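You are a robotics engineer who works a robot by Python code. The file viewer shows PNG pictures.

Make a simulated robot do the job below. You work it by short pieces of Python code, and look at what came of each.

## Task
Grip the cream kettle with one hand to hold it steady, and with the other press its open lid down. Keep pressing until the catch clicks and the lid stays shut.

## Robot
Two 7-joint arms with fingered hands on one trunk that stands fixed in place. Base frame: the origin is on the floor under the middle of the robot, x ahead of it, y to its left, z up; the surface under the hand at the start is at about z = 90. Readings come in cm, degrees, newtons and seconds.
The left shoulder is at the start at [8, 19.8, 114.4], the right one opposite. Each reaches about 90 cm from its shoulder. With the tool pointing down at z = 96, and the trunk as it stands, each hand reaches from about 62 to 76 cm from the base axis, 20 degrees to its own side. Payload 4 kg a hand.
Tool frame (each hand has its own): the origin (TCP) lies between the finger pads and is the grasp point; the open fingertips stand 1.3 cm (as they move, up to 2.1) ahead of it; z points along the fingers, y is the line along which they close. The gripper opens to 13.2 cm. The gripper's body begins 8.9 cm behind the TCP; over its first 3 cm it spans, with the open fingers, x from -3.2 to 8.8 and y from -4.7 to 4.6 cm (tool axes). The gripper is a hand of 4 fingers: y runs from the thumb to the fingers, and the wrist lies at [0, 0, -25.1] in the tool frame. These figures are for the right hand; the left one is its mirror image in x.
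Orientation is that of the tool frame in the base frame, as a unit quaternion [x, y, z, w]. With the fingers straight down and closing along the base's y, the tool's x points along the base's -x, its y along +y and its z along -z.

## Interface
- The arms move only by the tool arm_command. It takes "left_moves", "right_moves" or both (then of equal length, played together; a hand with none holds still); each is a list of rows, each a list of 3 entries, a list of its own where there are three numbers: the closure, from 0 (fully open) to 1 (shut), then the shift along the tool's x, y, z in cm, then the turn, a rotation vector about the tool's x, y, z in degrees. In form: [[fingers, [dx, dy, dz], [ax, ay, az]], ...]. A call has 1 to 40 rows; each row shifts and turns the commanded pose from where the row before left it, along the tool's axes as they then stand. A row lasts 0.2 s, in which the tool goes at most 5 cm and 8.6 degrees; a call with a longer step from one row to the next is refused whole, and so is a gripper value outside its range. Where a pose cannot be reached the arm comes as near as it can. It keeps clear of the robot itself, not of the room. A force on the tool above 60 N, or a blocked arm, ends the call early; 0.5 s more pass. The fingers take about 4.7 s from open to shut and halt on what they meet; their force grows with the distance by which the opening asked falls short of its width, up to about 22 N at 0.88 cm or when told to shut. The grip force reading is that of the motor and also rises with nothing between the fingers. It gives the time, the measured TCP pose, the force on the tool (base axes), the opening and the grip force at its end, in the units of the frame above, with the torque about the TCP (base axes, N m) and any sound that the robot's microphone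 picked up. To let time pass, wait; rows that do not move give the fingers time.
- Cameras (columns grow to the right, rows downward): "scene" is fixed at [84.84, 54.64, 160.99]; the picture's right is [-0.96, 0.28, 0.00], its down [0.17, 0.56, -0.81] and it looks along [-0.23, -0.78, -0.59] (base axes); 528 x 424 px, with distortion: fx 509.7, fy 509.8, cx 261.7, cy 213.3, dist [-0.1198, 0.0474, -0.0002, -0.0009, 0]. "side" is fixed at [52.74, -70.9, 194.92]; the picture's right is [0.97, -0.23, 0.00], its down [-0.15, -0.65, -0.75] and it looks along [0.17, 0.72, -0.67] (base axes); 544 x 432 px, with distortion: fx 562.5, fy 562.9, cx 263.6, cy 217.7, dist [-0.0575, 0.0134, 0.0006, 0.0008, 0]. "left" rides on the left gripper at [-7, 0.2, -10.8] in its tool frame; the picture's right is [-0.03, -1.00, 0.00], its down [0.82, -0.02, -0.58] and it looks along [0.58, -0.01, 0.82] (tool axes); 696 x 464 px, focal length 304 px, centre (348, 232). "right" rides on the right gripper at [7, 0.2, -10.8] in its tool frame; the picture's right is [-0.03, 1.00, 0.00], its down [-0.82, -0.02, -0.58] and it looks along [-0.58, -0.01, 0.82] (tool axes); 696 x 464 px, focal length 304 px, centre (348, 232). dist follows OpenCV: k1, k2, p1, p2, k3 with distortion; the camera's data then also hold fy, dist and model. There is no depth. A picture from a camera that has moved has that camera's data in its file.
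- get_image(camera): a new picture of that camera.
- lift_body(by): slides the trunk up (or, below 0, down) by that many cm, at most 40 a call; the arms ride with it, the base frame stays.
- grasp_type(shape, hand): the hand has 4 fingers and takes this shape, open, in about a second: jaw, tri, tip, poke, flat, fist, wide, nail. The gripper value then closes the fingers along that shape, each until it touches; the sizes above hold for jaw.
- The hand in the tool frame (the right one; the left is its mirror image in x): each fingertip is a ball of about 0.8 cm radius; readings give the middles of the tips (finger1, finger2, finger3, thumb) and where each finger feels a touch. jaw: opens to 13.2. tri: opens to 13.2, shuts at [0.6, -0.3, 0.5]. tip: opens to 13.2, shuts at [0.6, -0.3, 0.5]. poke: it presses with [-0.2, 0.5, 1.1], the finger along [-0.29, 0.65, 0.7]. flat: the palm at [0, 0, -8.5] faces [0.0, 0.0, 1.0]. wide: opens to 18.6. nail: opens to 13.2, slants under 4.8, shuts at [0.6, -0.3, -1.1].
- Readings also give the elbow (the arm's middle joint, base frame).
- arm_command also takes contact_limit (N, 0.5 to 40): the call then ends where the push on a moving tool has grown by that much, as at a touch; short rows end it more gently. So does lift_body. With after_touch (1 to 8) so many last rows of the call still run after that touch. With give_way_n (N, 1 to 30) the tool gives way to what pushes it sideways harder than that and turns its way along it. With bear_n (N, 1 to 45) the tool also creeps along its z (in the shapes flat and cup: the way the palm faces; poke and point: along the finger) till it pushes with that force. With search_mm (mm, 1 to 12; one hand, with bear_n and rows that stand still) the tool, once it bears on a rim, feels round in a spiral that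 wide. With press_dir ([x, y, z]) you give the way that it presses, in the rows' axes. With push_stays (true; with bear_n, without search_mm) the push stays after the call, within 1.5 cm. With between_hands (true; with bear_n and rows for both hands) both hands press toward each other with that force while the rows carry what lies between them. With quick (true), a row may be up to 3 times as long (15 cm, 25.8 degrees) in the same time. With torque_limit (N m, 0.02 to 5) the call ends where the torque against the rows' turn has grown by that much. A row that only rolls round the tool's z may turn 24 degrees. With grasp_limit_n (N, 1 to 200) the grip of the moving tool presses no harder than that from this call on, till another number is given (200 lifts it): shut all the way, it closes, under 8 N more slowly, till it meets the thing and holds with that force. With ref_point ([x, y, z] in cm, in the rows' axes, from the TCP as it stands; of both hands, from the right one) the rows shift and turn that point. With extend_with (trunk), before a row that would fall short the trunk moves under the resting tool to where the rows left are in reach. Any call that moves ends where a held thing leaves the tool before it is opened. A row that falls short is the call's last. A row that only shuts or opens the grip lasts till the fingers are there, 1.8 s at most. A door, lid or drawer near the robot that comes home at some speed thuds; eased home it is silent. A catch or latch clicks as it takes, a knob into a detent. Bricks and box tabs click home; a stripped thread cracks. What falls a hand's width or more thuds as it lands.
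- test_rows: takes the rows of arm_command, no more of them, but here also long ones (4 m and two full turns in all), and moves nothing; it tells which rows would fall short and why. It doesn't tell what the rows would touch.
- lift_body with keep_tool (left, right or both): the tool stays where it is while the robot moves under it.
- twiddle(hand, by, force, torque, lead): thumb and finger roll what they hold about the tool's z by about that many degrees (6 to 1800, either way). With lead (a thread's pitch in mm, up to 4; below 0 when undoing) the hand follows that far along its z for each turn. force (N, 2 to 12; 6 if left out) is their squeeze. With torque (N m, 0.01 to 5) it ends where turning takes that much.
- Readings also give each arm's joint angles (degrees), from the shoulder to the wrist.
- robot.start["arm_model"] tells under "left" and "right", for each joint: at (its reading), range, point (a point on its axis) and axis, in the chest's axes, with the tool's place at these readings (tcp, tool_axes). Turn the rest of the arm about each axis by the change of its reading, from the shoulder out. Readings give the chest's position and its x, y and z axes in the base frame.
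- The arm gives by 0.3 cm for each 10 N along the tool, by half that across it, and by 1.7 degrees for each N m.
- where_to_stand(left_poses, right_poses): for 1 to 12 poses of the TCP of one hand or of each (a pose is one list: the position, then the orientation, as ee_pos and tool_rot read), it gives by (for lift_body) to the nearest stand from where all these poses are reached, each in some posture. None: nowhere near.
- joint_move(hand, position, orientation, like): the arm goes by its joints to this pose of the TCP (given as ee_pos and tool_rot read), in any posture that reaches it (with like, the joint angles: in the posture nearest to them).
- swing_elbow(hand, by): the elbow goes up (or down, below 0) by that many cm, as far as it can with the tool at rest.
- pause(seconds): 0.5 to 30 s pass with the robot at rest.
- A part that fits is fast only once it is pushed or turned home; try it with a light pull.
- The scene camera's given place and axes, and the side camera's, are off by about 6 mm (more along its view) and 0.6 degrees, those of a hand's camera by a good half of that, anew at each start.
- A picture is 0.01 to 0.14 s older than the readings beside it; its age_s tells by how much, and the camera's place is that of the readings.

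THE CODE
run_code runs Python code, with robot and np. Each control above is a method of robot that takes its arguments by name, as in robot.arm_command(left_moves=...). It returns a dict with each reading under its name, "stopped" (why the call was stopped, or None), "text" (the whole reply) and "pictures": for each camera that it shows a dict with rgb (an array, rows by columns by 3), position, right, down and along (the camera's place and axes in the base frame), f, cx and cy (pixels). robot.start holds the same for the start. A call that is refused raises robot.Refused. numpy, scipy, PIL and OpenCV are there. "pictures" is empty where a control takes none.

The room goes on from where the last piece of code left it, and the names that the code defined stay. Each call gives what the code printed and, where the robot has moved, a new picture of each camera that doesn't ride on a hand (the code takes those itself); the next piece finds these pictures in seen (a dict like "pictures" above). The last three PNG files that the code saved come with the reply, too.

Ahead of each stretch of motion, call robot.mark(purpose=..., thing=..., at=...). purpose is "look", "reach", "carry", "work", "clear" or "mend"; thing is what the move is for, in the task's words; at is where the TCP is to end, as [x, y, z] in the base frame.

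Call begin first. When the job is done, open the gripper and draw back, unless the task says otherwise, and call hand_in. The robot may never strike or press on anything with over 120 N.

Request:
begin()

```text
The code runs in /workdir/runs/start0.
time: 0.0
left_ee_pos: [68.31, 19.74, 112.92]
left_tool_rot: [0.0, 1.0, 0.0, -0.002]
left_wrist_force: [-1.1, -0.9, 0.3]
left_moment: [-0.02, -0.02, 0.04]
left_gripper_width: 13.17
left_gripper_force: 0.0
left_shape: jaw
left_fingertips: [[-1.81, 7.36, 0.46], [1.83, 7.44, 0.54], [1.75, -7.38, 0.44], [-1.77, -7.47, 0.52]]
left_joint angles: [0.0, 107.3, 2.2, 6.2, 113.6, 155.4, -156.4]
left_elbow: [38.53, 19.96, 128.52]
right_ee_pos: [68.18, -19.65, 110.29]
right_tool_rot: [0.0, 1.0, 0.0, 0.0]
right_wrist_force: [0.1, -0.1, 0.5]
right_moment: [-0.03, -0.04, -0.01]
right_gripper_width: 13.16
right_gripper_force: 0.0
right_shape: jaw
right_fingertips: [[1.76, 7.43, 0.48], [-1.8, 7.37, 0.5], [-1.73, -7.49, 0.54], [1.86, -7.44, 0.46]]
right_joint angles: [0.0, 92.1, 19.5, 6.8, 105.6, 164.1, 15.6]
right_elbow: [39.21, -19.71, 124.25]
trunk travel left (down, up): [-55.4, 28.6]
chest position: [0.48, -0.0, 114.38]
chest axes: [[1.0, 0.0, -0.0042], [0.0, 1.0, 0.0], [0.0042, 0.0, 1.0]]
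at 0 s; pictures: scene, side
```

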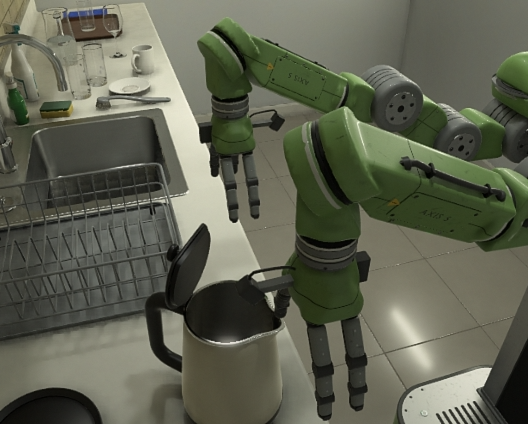

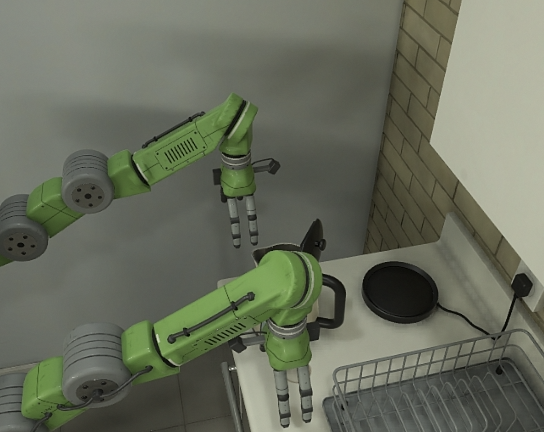

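```python
from PIL import Image
import cv2
P={}
for c in ['scene','side','left','right']:
    r=robot.get_image(camera=c)
    P[c]=r['pictures'][c]
    print(c,{k:v for k,v in P[c].items() if k!='rgb'})
def save(p,name,s=2,box=None):
    im=Image.fromarray(p['rgb'])
    if box: im=im.crop(box)
    im=im.resize((int(im.width*s),int(im.height*s)),Image.LANCZOS); im.save(name)
save(P['left'],'left.png',1.7);save(P['right'],'right.png',1.7);save(P['scene'],'scene.png',4,(110,200,350,424))
print(robot.start['arm_model'])
print(robot.start.keys())
```

```text
scene {'position': array([ 84.84,  54.64, 160.99]), 'right': array([-0.9587,  0.2844,  0.    ]), 'down': array([ 0.167 ,  0.5627, -0.8096]), 'along': array([-0.2303, -0.7762, -0.587 ]), 'f': 509.7, 'cx': 261.7, 'cy': 213.3, 'fy': 509.8, 'dist': array([-0.1198,  0.0474, -0.0002, -0.0009,  0.    ]), 'model': 'radial', 'age_s': 0.068}
side {'position': array([ 52.74, -70.9 , 194.92]), 'right': array([ 0.9728, -0.2316,  0.    ]), 'down': array([-0.1544, -0.6487, -0.7452]), 'along': array([ 0.1726,  0.725 , -0.6668]), 'f': 562.5, 'cx': 263.6, 'cy': 217.7, 'fy': 562.9, 'dist': array([-0.0575,  0.0134,  0.0006,  0.0008,  0.    ]), 'model': 'radial', 'age_s': 0.11}
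left {'position': array([ 75.19,  19.78, 123.89]), 'right': array([ 2.570e-02, -9.997e-01,  6.000e-04]), 'down': array([-0.8159, -0.0206,  0.578 ]), 'along': array([-0.5778, -0.0154, -0.816 ]), 'f': 304.4, 'cx': 348.0, 'cy': 232.0, 'age_s': 0.024}
right {'position': array([ 61.27, -19.55, 121.29]), 'right': array([0.025 , 0.9997, 0.0011]), 'down': array([ 0.8156, -0.021 ,  0.5783]), 'along': array([ 0.5781, -0.0135, -0.8159]), 'f': 304.4, 'cx': 348.0, 'cy': 232.0, 'age_s': 0.048}
{'left': {'at': [0.0, 107.26, 2.25, 6.2, 113.57, 155.38, -156.42], 'range': [[-107.0, 107.0], [-66.0, 124.0], [-26.0, 95.0], [2.0, 147.0], [-164.0, 164.0], [-164.0, 164.0], [-172.0, 172.0]], 'point': [[7.48, 19.75, 10.05], [7.52, 19.75, 0.05], [23.54, 19.75, 5.1], [38.13, 19.75, 14.16], [48.48, 19.75, 15.19], [67.14, 19.75, 24.27], [67.19, 19.75, 17.27]], 'axis': [[-0.0042, 0.0, 1.0], [0.0, -1.0, 0.0], [0.0, -1.0, 0.0], [0.0, -1.0, 0.0], [-0.8992, 0.0, -0.4376], [-0.797, 0.3463, 0.4948], [-0.0068, 0.0, 1.0]], 'slides': [False, False, False, False, False, False, False], 'tcp': [67.31, 19.75, -0.86], 'tool_axes': [[-1.0, 0.0, -0.0068], [0.0, 1.0, 0.0], [0.0068, 0.0, -1.0]]}, 'right': {'at': [0.0, 92.07, 19.46, 6.76, 105.63, 164.1, 15.62], 'range': [[-107.0, 107.0], [-66.0, 124.0], [-26.0, 95.0], [2.0, 147.0], [-164.0, 164.0], [-164.0, 164.0], [-172.0, 172.0]], 'point': [[7.48, -19.75, 10.05], [7.52, -19.75, 0.05], [24.3, -19.75, 0.72], [38.56, -19.75, 10.3], [48.86, -19.75, 11.8], [67.09, -19.75, 21.71], [67.14, -19.75, 14.71]], 'axis': [[0.0042, 0.0, -1.0], [0.0, -1.0, 0.0], [0.0, -1.0, 0.0], [0.0, -1.0, 0.0], [0.8786, 0.0, 0.4776], [0.8377, 0.2332, -0.4937], [0.0076, 0.0003, -1.0]], 'slides': [False, False, False, False, False, False, False], 'tcp': [67.28, -19.74, -3.43], 'tool_axes': [[-1.0, 0.0001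, -0.0076], [0.0002, 1.0, 0.0003], [0.0076, 0.0003, -1.0]]}}
dict_keys(['stopped', 'text', 'time', 'left_ee_pos', 'left_tool_rot', 'left_wrist_force', 'left_moment', 'left_gripper_width', 'left_gripper_force', 'left_shape', 'left_fingertips', 'left_joint angles', 'left_elbow', 'right_ee_pos', 'right_tool_rot', 'right_wrist_force', 'right_moment', 'right_gripper_width', 'right_gripper_force', 'right_shape', 'right_fingertips', 'right_joint angles', 'right_elbow', 'trunk travel left (down, up)', 'chest position', 'chest axes', 'pictures', 'arm_model'])
at 0 s; pictures: left.png, right.png, scene.png
```

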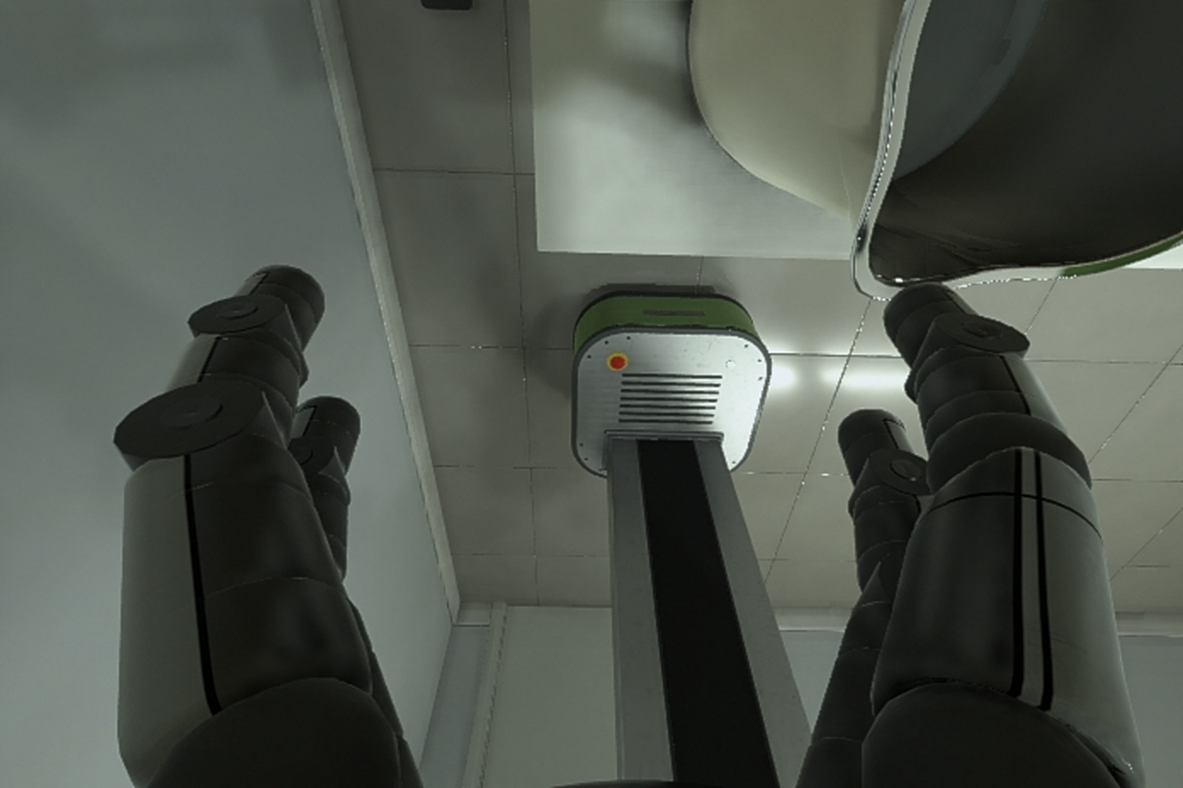

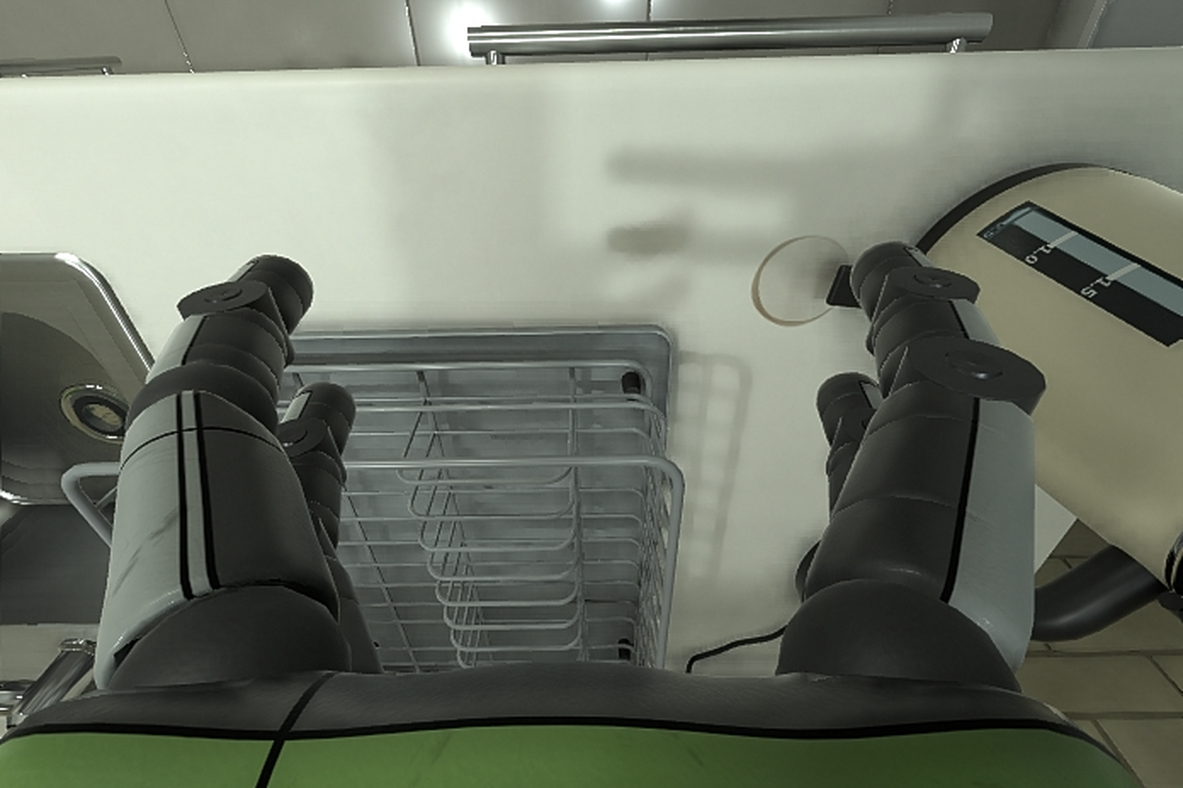

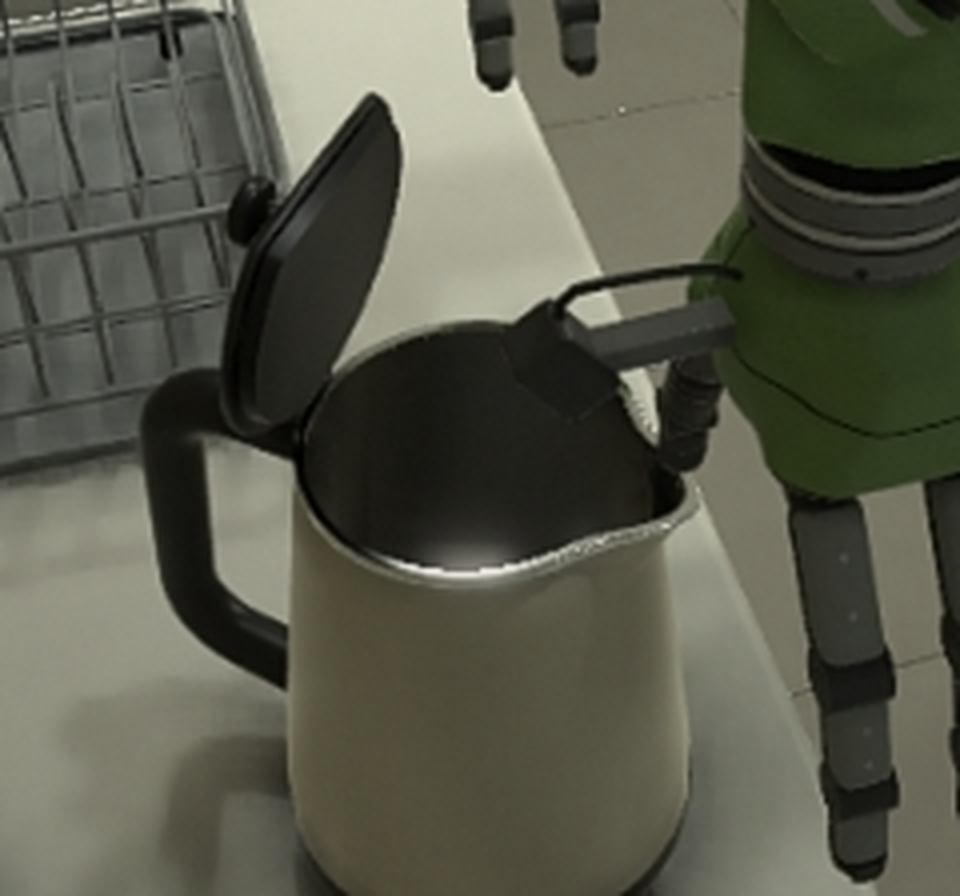

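```python
save(P['side'],'side.png',6,(210,190,380,370))
save(P['side'],'side_full.png',2.2)
save(P['scene'],'scene_full.png',2.2)
```

```text
at 0 s; pictures: side.png, side_full.png, scene_full.png
```

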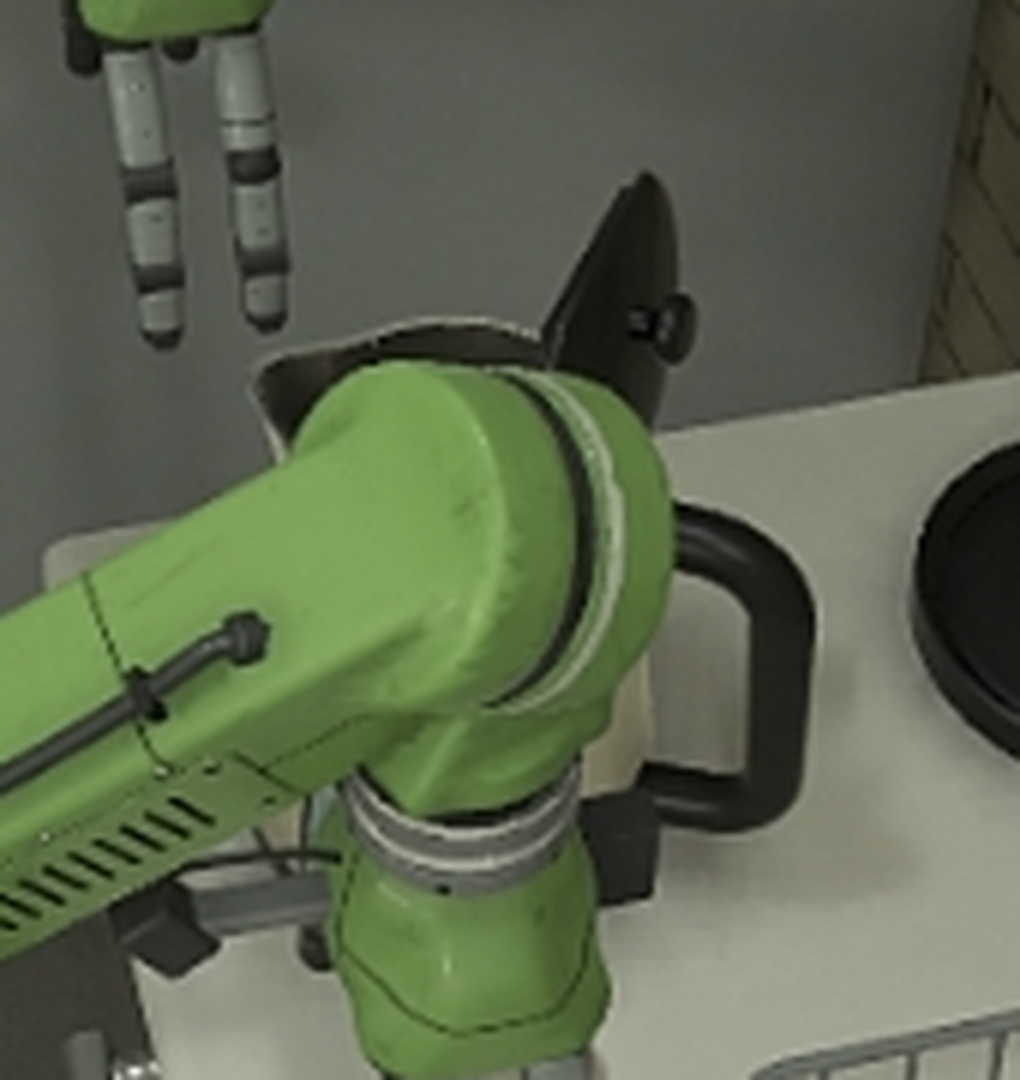

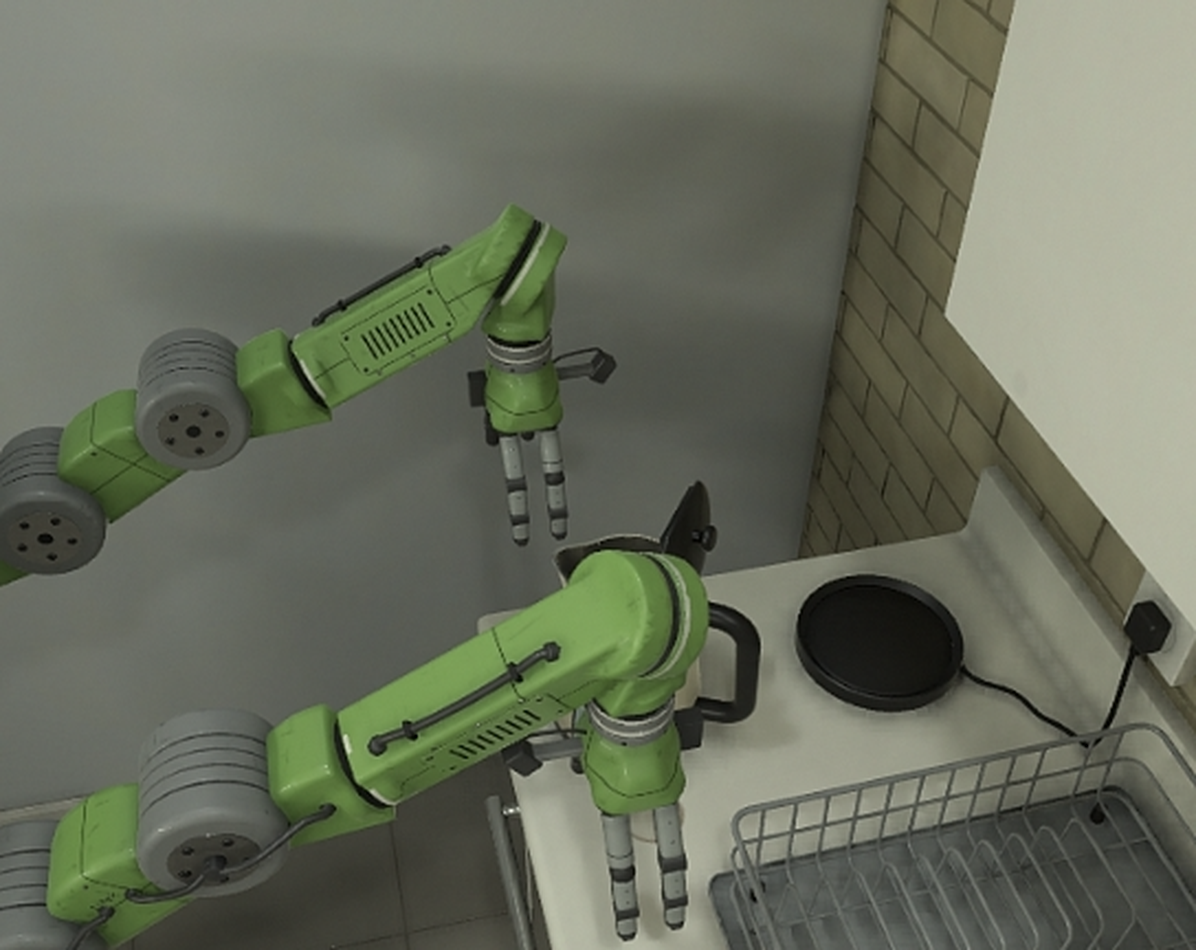

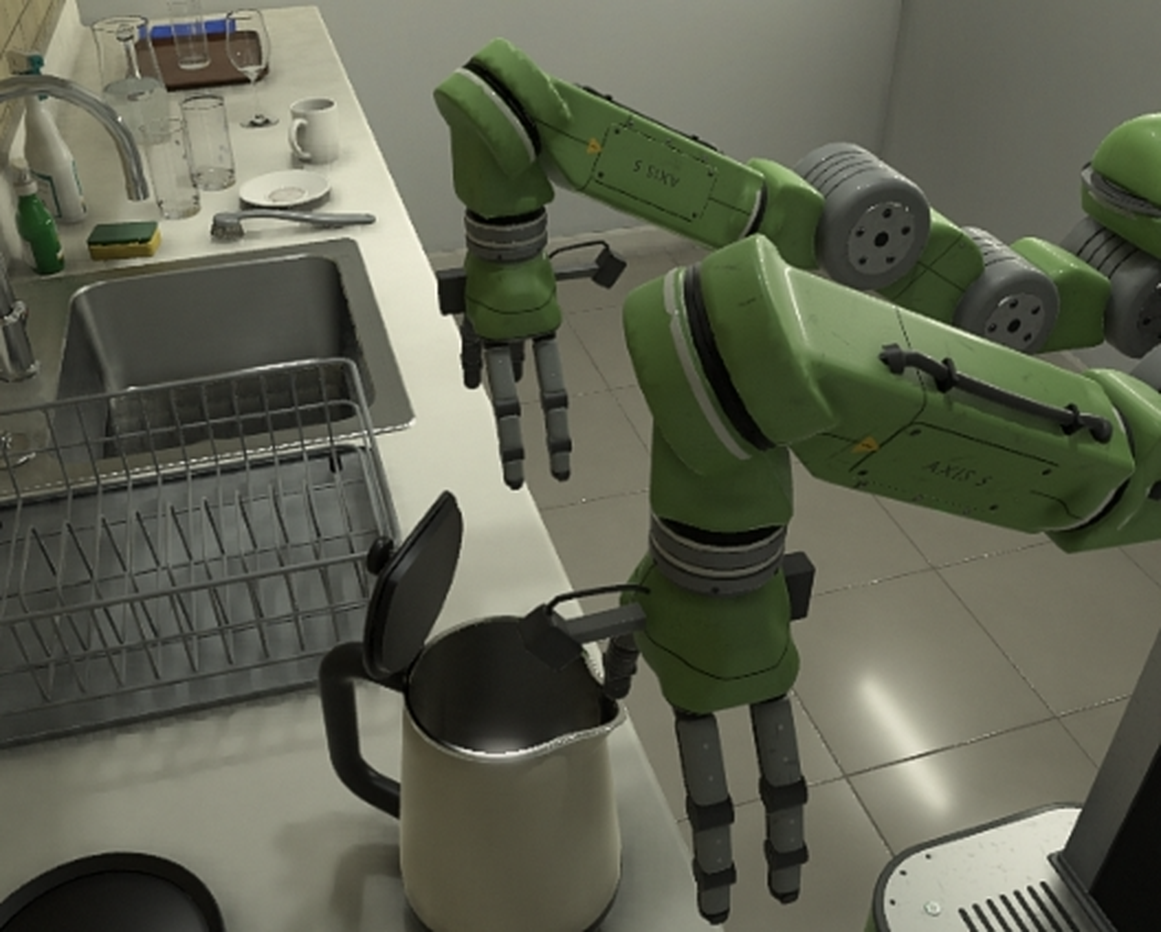

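```python
from scipy.spatial.transform import Rotation as Rot
from scipy.optimize import least_squares
def Kd(p):
    return np.array([[p['f'],0,p['cx']],[0,p.get('fy',p['f']),p['cy']],[0,0,1.]]), np.array(p.get('dist',np.zeros(5)),float)
def Rc(p): return np.array([p['right'],p['down'],p['along']],float)
def ray(p,uv):
    K,d=Kd(p)
    n=cv2.undistortPoints(np.array([[uv]],float),K,d)[0,0]
    v=Rc(p).T@np.array([n[0],n[1],1]); return np.array(p['position'],float),v/np.linalg.norm(v)
def proj(p,X):
    K,d=Kd(p); X=np.atleast_2d(np.array(X,float))
    Y=(X-p['position'])@Rc(p).T
    return cv2.projectPoints(Y,np.zeros(3),np.zeros(3),K,d)[0][:,0]
def tri(obs):
    A=np.zeros((3,3));b=np.zeros(3);rs=[]
    for p,uv in obs:
        o,v=ray(p,uv);M=np.eye(3)-np.outer(v,v);A+=M;b+=M@o;rs.append((o,M))
    X=np.linalg.solve(A,b)
    return X.round(2),[round(float(np.linalg.norm(M@(X-o))),2) for o,M in rs]
def onz(p,uv,z):
    o,v=ray(p,uv);return (o+v*(z-o[2])/v[2]).round(2)
sc=lambda x,y:(110+x/4-.5+.125,200+y/4-.5+.125)
sd=lambda x,y:(210+x/6-.5+.08,190+y/6-.5+.08)
h=lambda x,y:(x/1.7-.2,y/1.7-.2)
print('spout',tri([(P['scene'],sc(697,508)),(P['side'],sd(253,378)),(P['left'],h(862,293))]))
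print('spout',tri([(P['scene'],sc(697,508)),(P['side'],sd(253,378))]))
print('knob',tri([(P['scene'],sc(250,208)),(P['side'],sd(675,327))]))
print('lid top',tri([(P['scene'],sc(376,95)),(P['side'],sd(648,174))]))
S=robot.start
for hand in ['left','right']:
    R=Rot.from_quat(S[hand+'_tool_rot']).as_matrix()
    T=np.array(S[hand+'_ee_pos'])+np.array(S[hand+'_fingertips'])@R.T
    print(hand,T.round(1))
    print((proj(P['scene'],T)*2.2).round(),(proj(P['side'],T)*2.2).round())
print('counter corner',tri([(P['side'],sd(45,545)),(P['left'],h(538,251))]))
print(onz(P['left'],h(538,251),90),onz(P['left'],h(850,260),90),onz(P['left'],h(530,5),90))
print(onz(P['right'],h(600,64),90))
```

```text
spout (array([ 69.32,  11.75, 109.67]), [0.3, 0.49, 0.29])
spout (array([ 69.46,  11.83, 109.53]), [0.37, 0.37])
knob (array([ 81.78,   2.59, 118.01]), [0.17, 0.17])
lid top (array([ 79.27,   4.31, 123.51]), [1.86, 1.86])
left [[ 70.1  27.1 112.5]
 [ 66.5  27.2 112.4]
 [ 66.6  12.4 112.5]
 [ 70.1  12.3 112.4]]
[[705. 910.]
 [774. 892.]
 [669. 681.]
 [612. 694.]] [[524. 433.]
 [490. 438.]
 [519. 535.]
 [555. 530.]]
right [[ 66.4 -12.2 109.8]
 [ 70.  -12.3 109.8]
 [ 69.9 -27.1 109.8]
 [ 66.3 -27.1 109.8]]
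[[558. 479.]
 [513. 487.]
 [472. 388.]
 [513. 381.]] [[577. 761.]
 [619. 754.]
 [668. 915.]
 [622. 924.]]
counter corner (array([63.1 , 22.98, 90.23]), [0.11, 0.11])
[62.91 23.06 90.  ] [62.82  1.94 90.  ] [76.1  23.02 90.  ]
[ 62.78 -19.14  90.  ]
at 0 s; pictures: none, as the robot has not moved
```

```python
def overlay(p,name,pts=None,s=4,box=None,lines=None,gain=1.0,gamma=1.0):
    a=(255*np.clip((p['rgb']/255.)**gamma*gain,0,1)).astype(np.uint8)
    im=Image.fromarray(a)
    if box is None: box=(0,0,im.width,im.height)
    im=im.crop(box); im=im.resize((int(im.width*s),int(im.height*s)),Image.BICUBIC)
    a=np.array(im)
    f=lambda X:((proj(p,X)+.5-np.array(box[:2]))*s-.5)
    if pts is not None:
        for u in f(pts): cv2.circle(a,tuple(int(round(x)) for x in u),3,(255,0,0),-1)
    for L in (lines or []):
        L=np.array(L); ok=((L-p['position'])@p['along'])>1
        u=f(L)
        for i in range(len(u)-1):
            if ok[i] and ok[i+1] and np.abs(u[i:i+2]).max()<5000: cv2.line(a,tuple(int(round(x)) for x in u[i]),tuple(int(round(x)) for x in u[i+1]),(0,255,255),1)
    if name: Image.fromarray(a).save(name)
    return a
def tips(S,hand):
    R=Rot.from_quat(S[hand+'_tool_rot']).as_matrix()
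    return np.array(S[hand+'_ee_pos'])+np.array(S[hand+'_fingertips'])@R.T
T=np.vstack([tips(S,'left'),tips(S,'right')])
overlay(P['scene'],'a.png',T,4,(150,150,400,424),gamma=.7)
overlay(P['side'],'b.png',T,4,(190,170,380,432),gamma=.7);
```

```text
at 0 s; pictures: a.png, b.png
```

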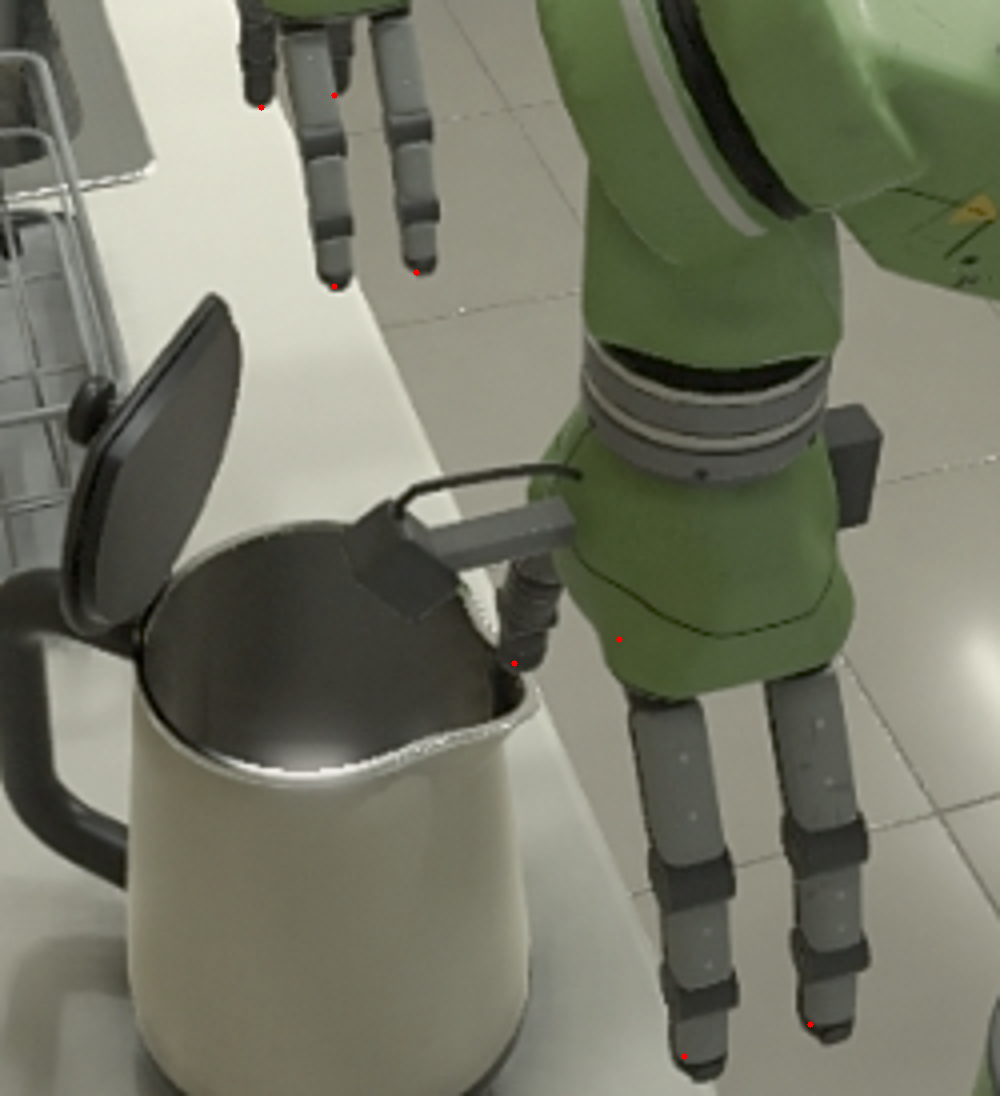

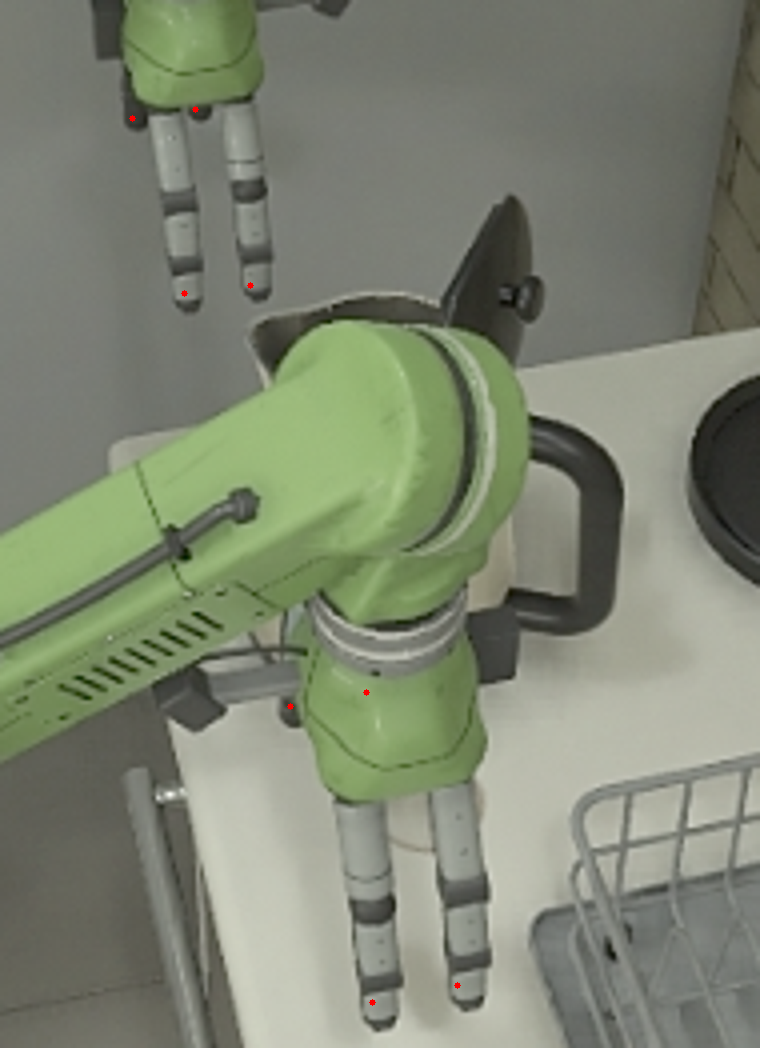

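```python
A=lambda x,y:(150+(x+.5)/4-.5,150+(y+.5)/4-.5)
B=lambda x,y:(190+(x+.5)/4-.5,170+(y+.5)/4-.5)
obs={'scene':[(0,A(699,1052)),(1,A(826,1015)),(3,A(521,647)),(4,A(420,258)),(5,A(335,272)),(6,A(259,91)),(7,A(336,80))],
     'side':[(0,B(200,108)),(1,B(136,117)),(2,B(188,297)),(3,B(257,287)),(4,B(293,711)),(6,B(467,992)),(7,B(379,1012))]}
def corr(p,x):
    q=dict(p);R=Rot.from_rotvec(np.radians(x[3:])).as_matrix()
    q['position']=p['position']+x[:3]
    for k in ['right','down','along']: q[k]=R@p[k]
    return q
CX={}
for c in obs:
    def res(x):
        q=corr(P[c],x)
        return np.r_[np.concatenate([(proj(q,T[i])[0]-uv)/0.6 for i,uv in obs[c]]),x[:3]/.6,x[3:]/.5]
    s=least_squares(res,np.zeros(6));CX[c]=s.x;print(c,s.x.round(2),s.fun.round(1))
Q={c:corr(P[c],CX[c]) if c in CX else P[c] for c in P}
print('spout',tri([(Q['scene'],sc(697,508)),(Q['side'],sd(253,378)),(Q['left'],h(862,293))]))
print('knob',tri([(Q['scene'],sc(250,208)),(Q['side'],sd(675,327))]))
print('counter corner',tri([(Q['side'],sd(45,545)),(Q['left'],h(538,251))]))
rim_sc=[sc(*u) for u in [(297,460),(335,373),(400,335),(470,320),(308,512),(360,563),(430,586),(480,586)]]
rim_sd=[sd(*u) for u in [(400,324),(450,316),(500,320),(535,332)]]
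rim_l=[h(*u) for u in [(903,5),(890,60),(1130,270),(1180,245)]]
for z in [109,109.5,110,110.5]:
    pts=np.array([onz(Q['scene'],u,z) for u in rim_sc]+[onz(Q['side'],u,z) for u in rim_sd]+[onz(Q['left'],u,z) for u in rim_l])
    s=least_squares(lambda x:np.linalg.norm(pts[:,:2]-x[:2],axis=1)-x[2],[76,6,7])
    print(z,s.x.round(2),s.fun.round(2))
```

```text
scene [ 0.08 -0.67 -0.9   0.14 -0.17 -0.19] [-0.4 -1.3 -0.   0.4  0.4  1.5 -0.4 -0.4  0.5 -0.2  0.6  0.4 -0.6 -0.3
  0.1 -1.1 -1.5  0.3 -0.3 -0.4]
side [-0.    0.69 -0.32 -0.05  0.1   0.  ] [-0.3  0.4  0.1  0.7  0.4 -0.7 -0.6 -0.1  1.3  0.  -0.9  0.5  0.  -0.7
 -0.   1.2 -0.5 -0.1  0.2  0. ]
spout (array([ 69.37,  11.91, 109.59]), [0.35, 0.21, 0.42])
knob (array([ 81.73,   3.04, 117.75]), [0.02, 0.02])
counter corner (array([62.98, 23.05, 90.27]), [0.03, 0.03])
109 [75.36  7.06  6.41] [-0.14 -0.07 -0.21 -0.31 -0.05 -0.06 -0.17 -0.33  0.37  0.62  0.73  0.64
 -0.83 -0.89  0.36  0.35]
109.5 [75.52  7.27  6.15] [-0.05 -0.12 -0.28 -0.35  0.14  0.23  0.22  0.1  -0.07  0.13  0.23  0.18
 -0.54 -0.58  0.41  0.36]
110 [75.67  7.48  5.9 ] [ 0.06 -0.14 -0.35 -0.38  0.34  0.54  0.59  0.51 -0.5  -0.38 -0.27 -0.28
 -0.28 -0.28  0.47  0.35]
110.5 [75.8   7.72  5.66] [ 0.19 -0.15 -0.39 -0.41  0.56  0.85  0.97  0.91 -0.95 -0.9  -0.79 -0.73
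 -0.03 -0.01  0.52  0.36]
at 0 s; pictures: none, as the robot has not moved
```

```python
C=np.array([75.5,7.2,0]);yaw=np.radians(-35)
def frame(yaw): return np.array([np.cos(yaw),np.sin(yaw),0]),np.array([-np.sin(yaw),np.cos(yaw),0])
U,V=frame(yaw);Z=np.array([0,0,1.])
def onplane(p,uv,off=0):
    o,v=ray(p,uv);t=(off-(o-C)@V)/(v@V);X=o+t*v
    return round(float((X-C)@U),2),round(float(X[2]),2)
print('handle scene centre',[onplane(Q['scene'],sc(*u)) for u in [(280,440),(200,398),(172,420),(178,500),(187,580),(215,625),(285,660)]])
print('handle side centre',[onplane(Q['side'],sd(*u)) for u in [(680,535),(745,565),(782,620),(780,700),(775,780),(735,805),(660,795)]])
print('knob',onplane(Q['scene'],sc(250,208)),onplane(Q['side'],sd(675,327)))
overlay(P['scene'],'a.png',None,9,(135,210,245,330),gamma=.5)
overlay(P['side'],'b.png',None,9,(270,205,360,335),gamma=.5)
overlay(P['right'],'c.png',None,3.5,(450,70,696,420),gamma=.6);
```

```text
handle scene centre [(7.7, 106.76), (10.72, 107.89), (12.08, 106.31), (12.5, 101.85), (12.83, 97.06), (11.94, 94.64), (8.97, 93.66)]
handle side centre [(8.42, 108.27), (10.78, 107.71), (12.29, 105.49), (12.61, 101.31), (12.84, 96.88), (11.51, 94.79), (8.69, 94.04)]
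knob (7.57, 117.6) (7.55, 117.93)
at 0 s; pictures: a.png, b.png, c.png
```

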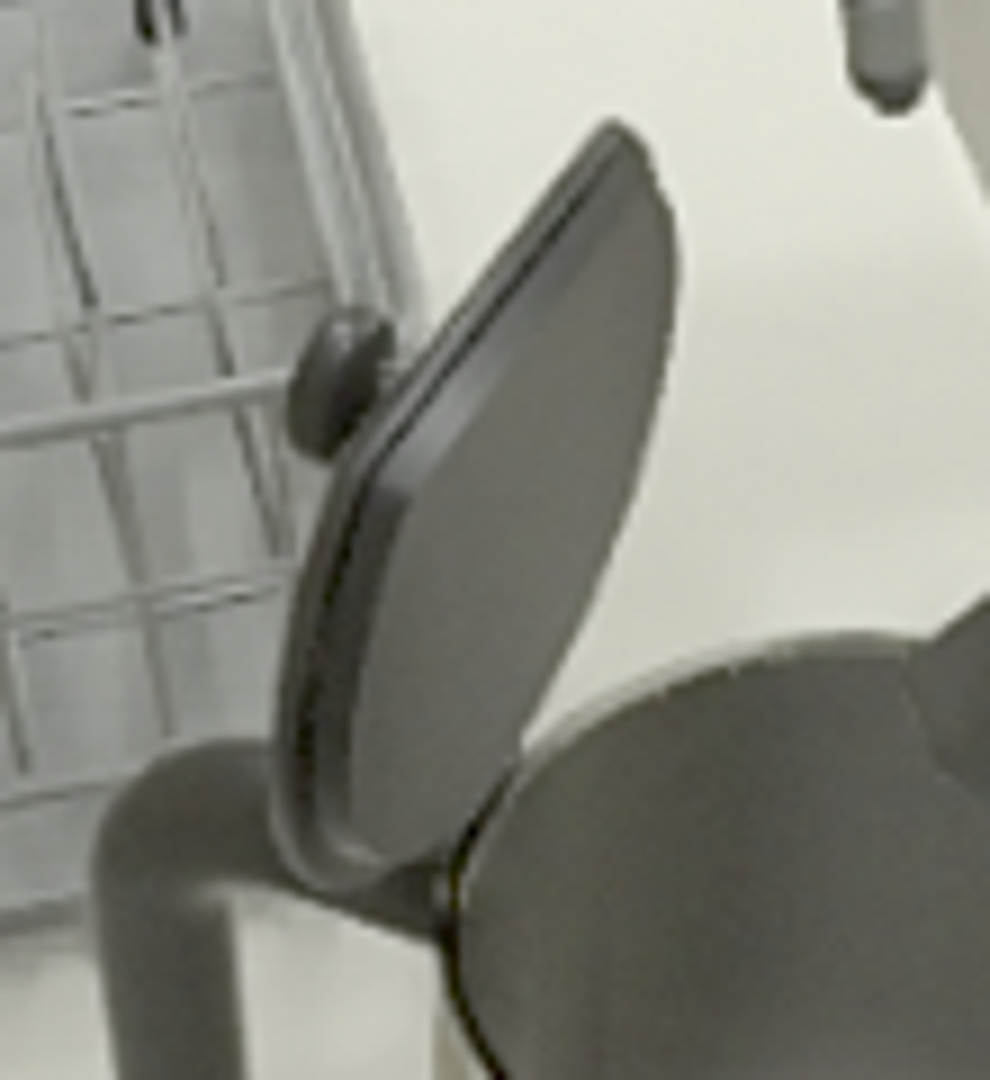

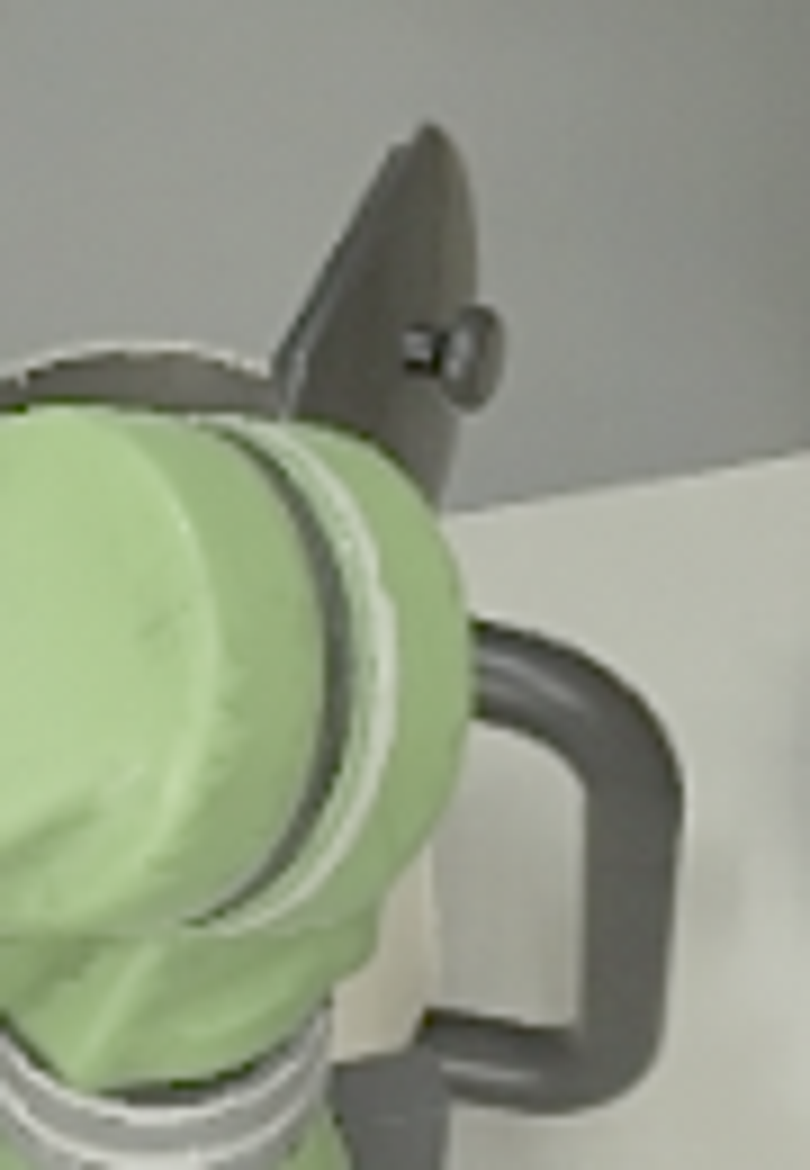

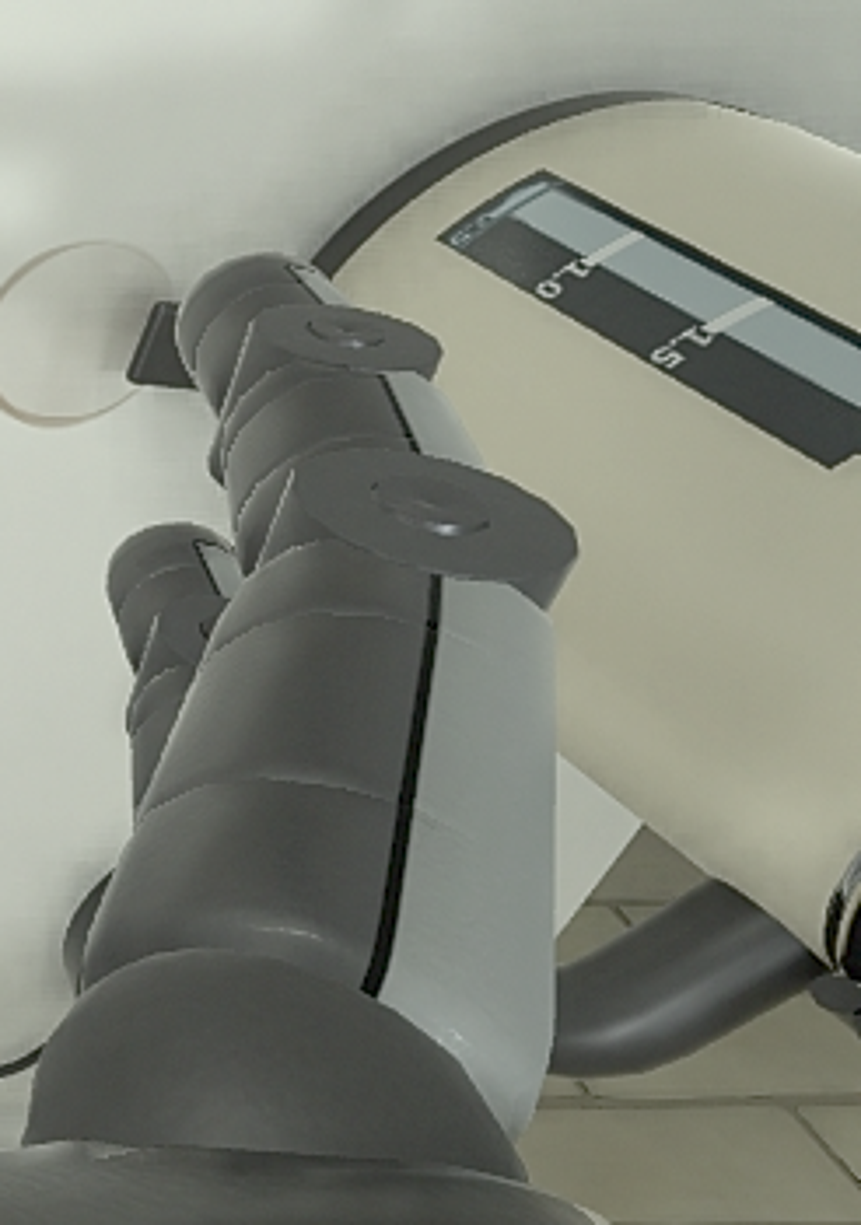

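```python
print('switch',[onz(Q['right'],h(835,285),z) for z in (91,92,93,94)])
th=np.linspace(0,2*np.pi,61)
def circ(c,r,a,b): return c+r*(np.outer(np.cos(th),a)+np.outer(np.sin(th),b))
def lidaxes(ang):
    a=np.radians(ang); return -U*np.cos(a)+Z*np.sin(a), U*np.sin(a)+Z*np.cos(a)
# lid outline fit
a9=lambda x,y:(135+(x+.5)/9-.5,210+(y+.5)/9-.5)
b9=lambda x,y:(270+(x+.5)/9-.5,205+(y+.5)/9-.5)
lo_sc=[a9(*u) for u in [(615,130),(560,205),(470,330),(380,465),(325,600),(297,750),(305,850),(345,885)]]
lo_sd=[b9(*u) for u in [(430,125),(465,175),(476,260),(452,460),(400,170),(340,285),(295,400)]]
def res(x):
    U_,V_=frame(np.radians(x[4]));a=np.radians(x[3]);d=-U_*np.cos(a)+Z*np.sin(a)
    t=np.linspace(0,2*np.pi,1500)
    L=C+U_*x[0]+Z*x[1]+x[2]*(np.outer(np.cos(t),d)+np.outer(np.sin(t),V_))
    r=[]
    for c,o in (('scene',lo_sc),('side',lo_sd)):
        u=proj(Q[c],L); r+=[np.linalg.norm(u-k,axis=1).min() for k in o]
    return np.array(r)
s=least_squares(res,[5,117,6,75,-35],diff_step=1e-3);print(s.x.round(2),s.fun.round(1))
x=s.x;d,n=lidaxes(x[3])
lines=[circ(C+Z*109.5,6.2,U,V),circ(C+Z*91.5,7.8,U,V),circ(C+Z*100,7.1,U,V),circ(C+U*x[0]+Z*x[1],x[2],d,V),
 [C+U*u+Z*z for u,z in [(6.2,107.5),(10.7,107.8),(12.2,106),(12.8,97),(11.7,94.7),(7.7,93.8)]]]
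overlay(Q['scene'],'a.png',None,4,(110,200,350,424),lines,gamma=.7)
overlay(Q['left'],'b.png',None,1.7,None,lines,gamma=.7)
overlay(Q['right'],'c.png',None,1.7,None,lines,gamma=.7);
```

```text
switch [array([74.73, -4.68, 91.  ]), array([74.29, -5.17, 92.  ]), array([73.84, -5.66, 93.  ]), array([73.4 , -6.15, 94.  ])]
[  5.65 115.44   5.83  78.55 -35.63] [1.1 2.7 2.1 0.4 0.9 0.2 1.7 0.1 3.5 2.5 1.2 0.6 1.8 2.5 0.3]
at 0 s; pictures: a.png, b.png, c.png
```

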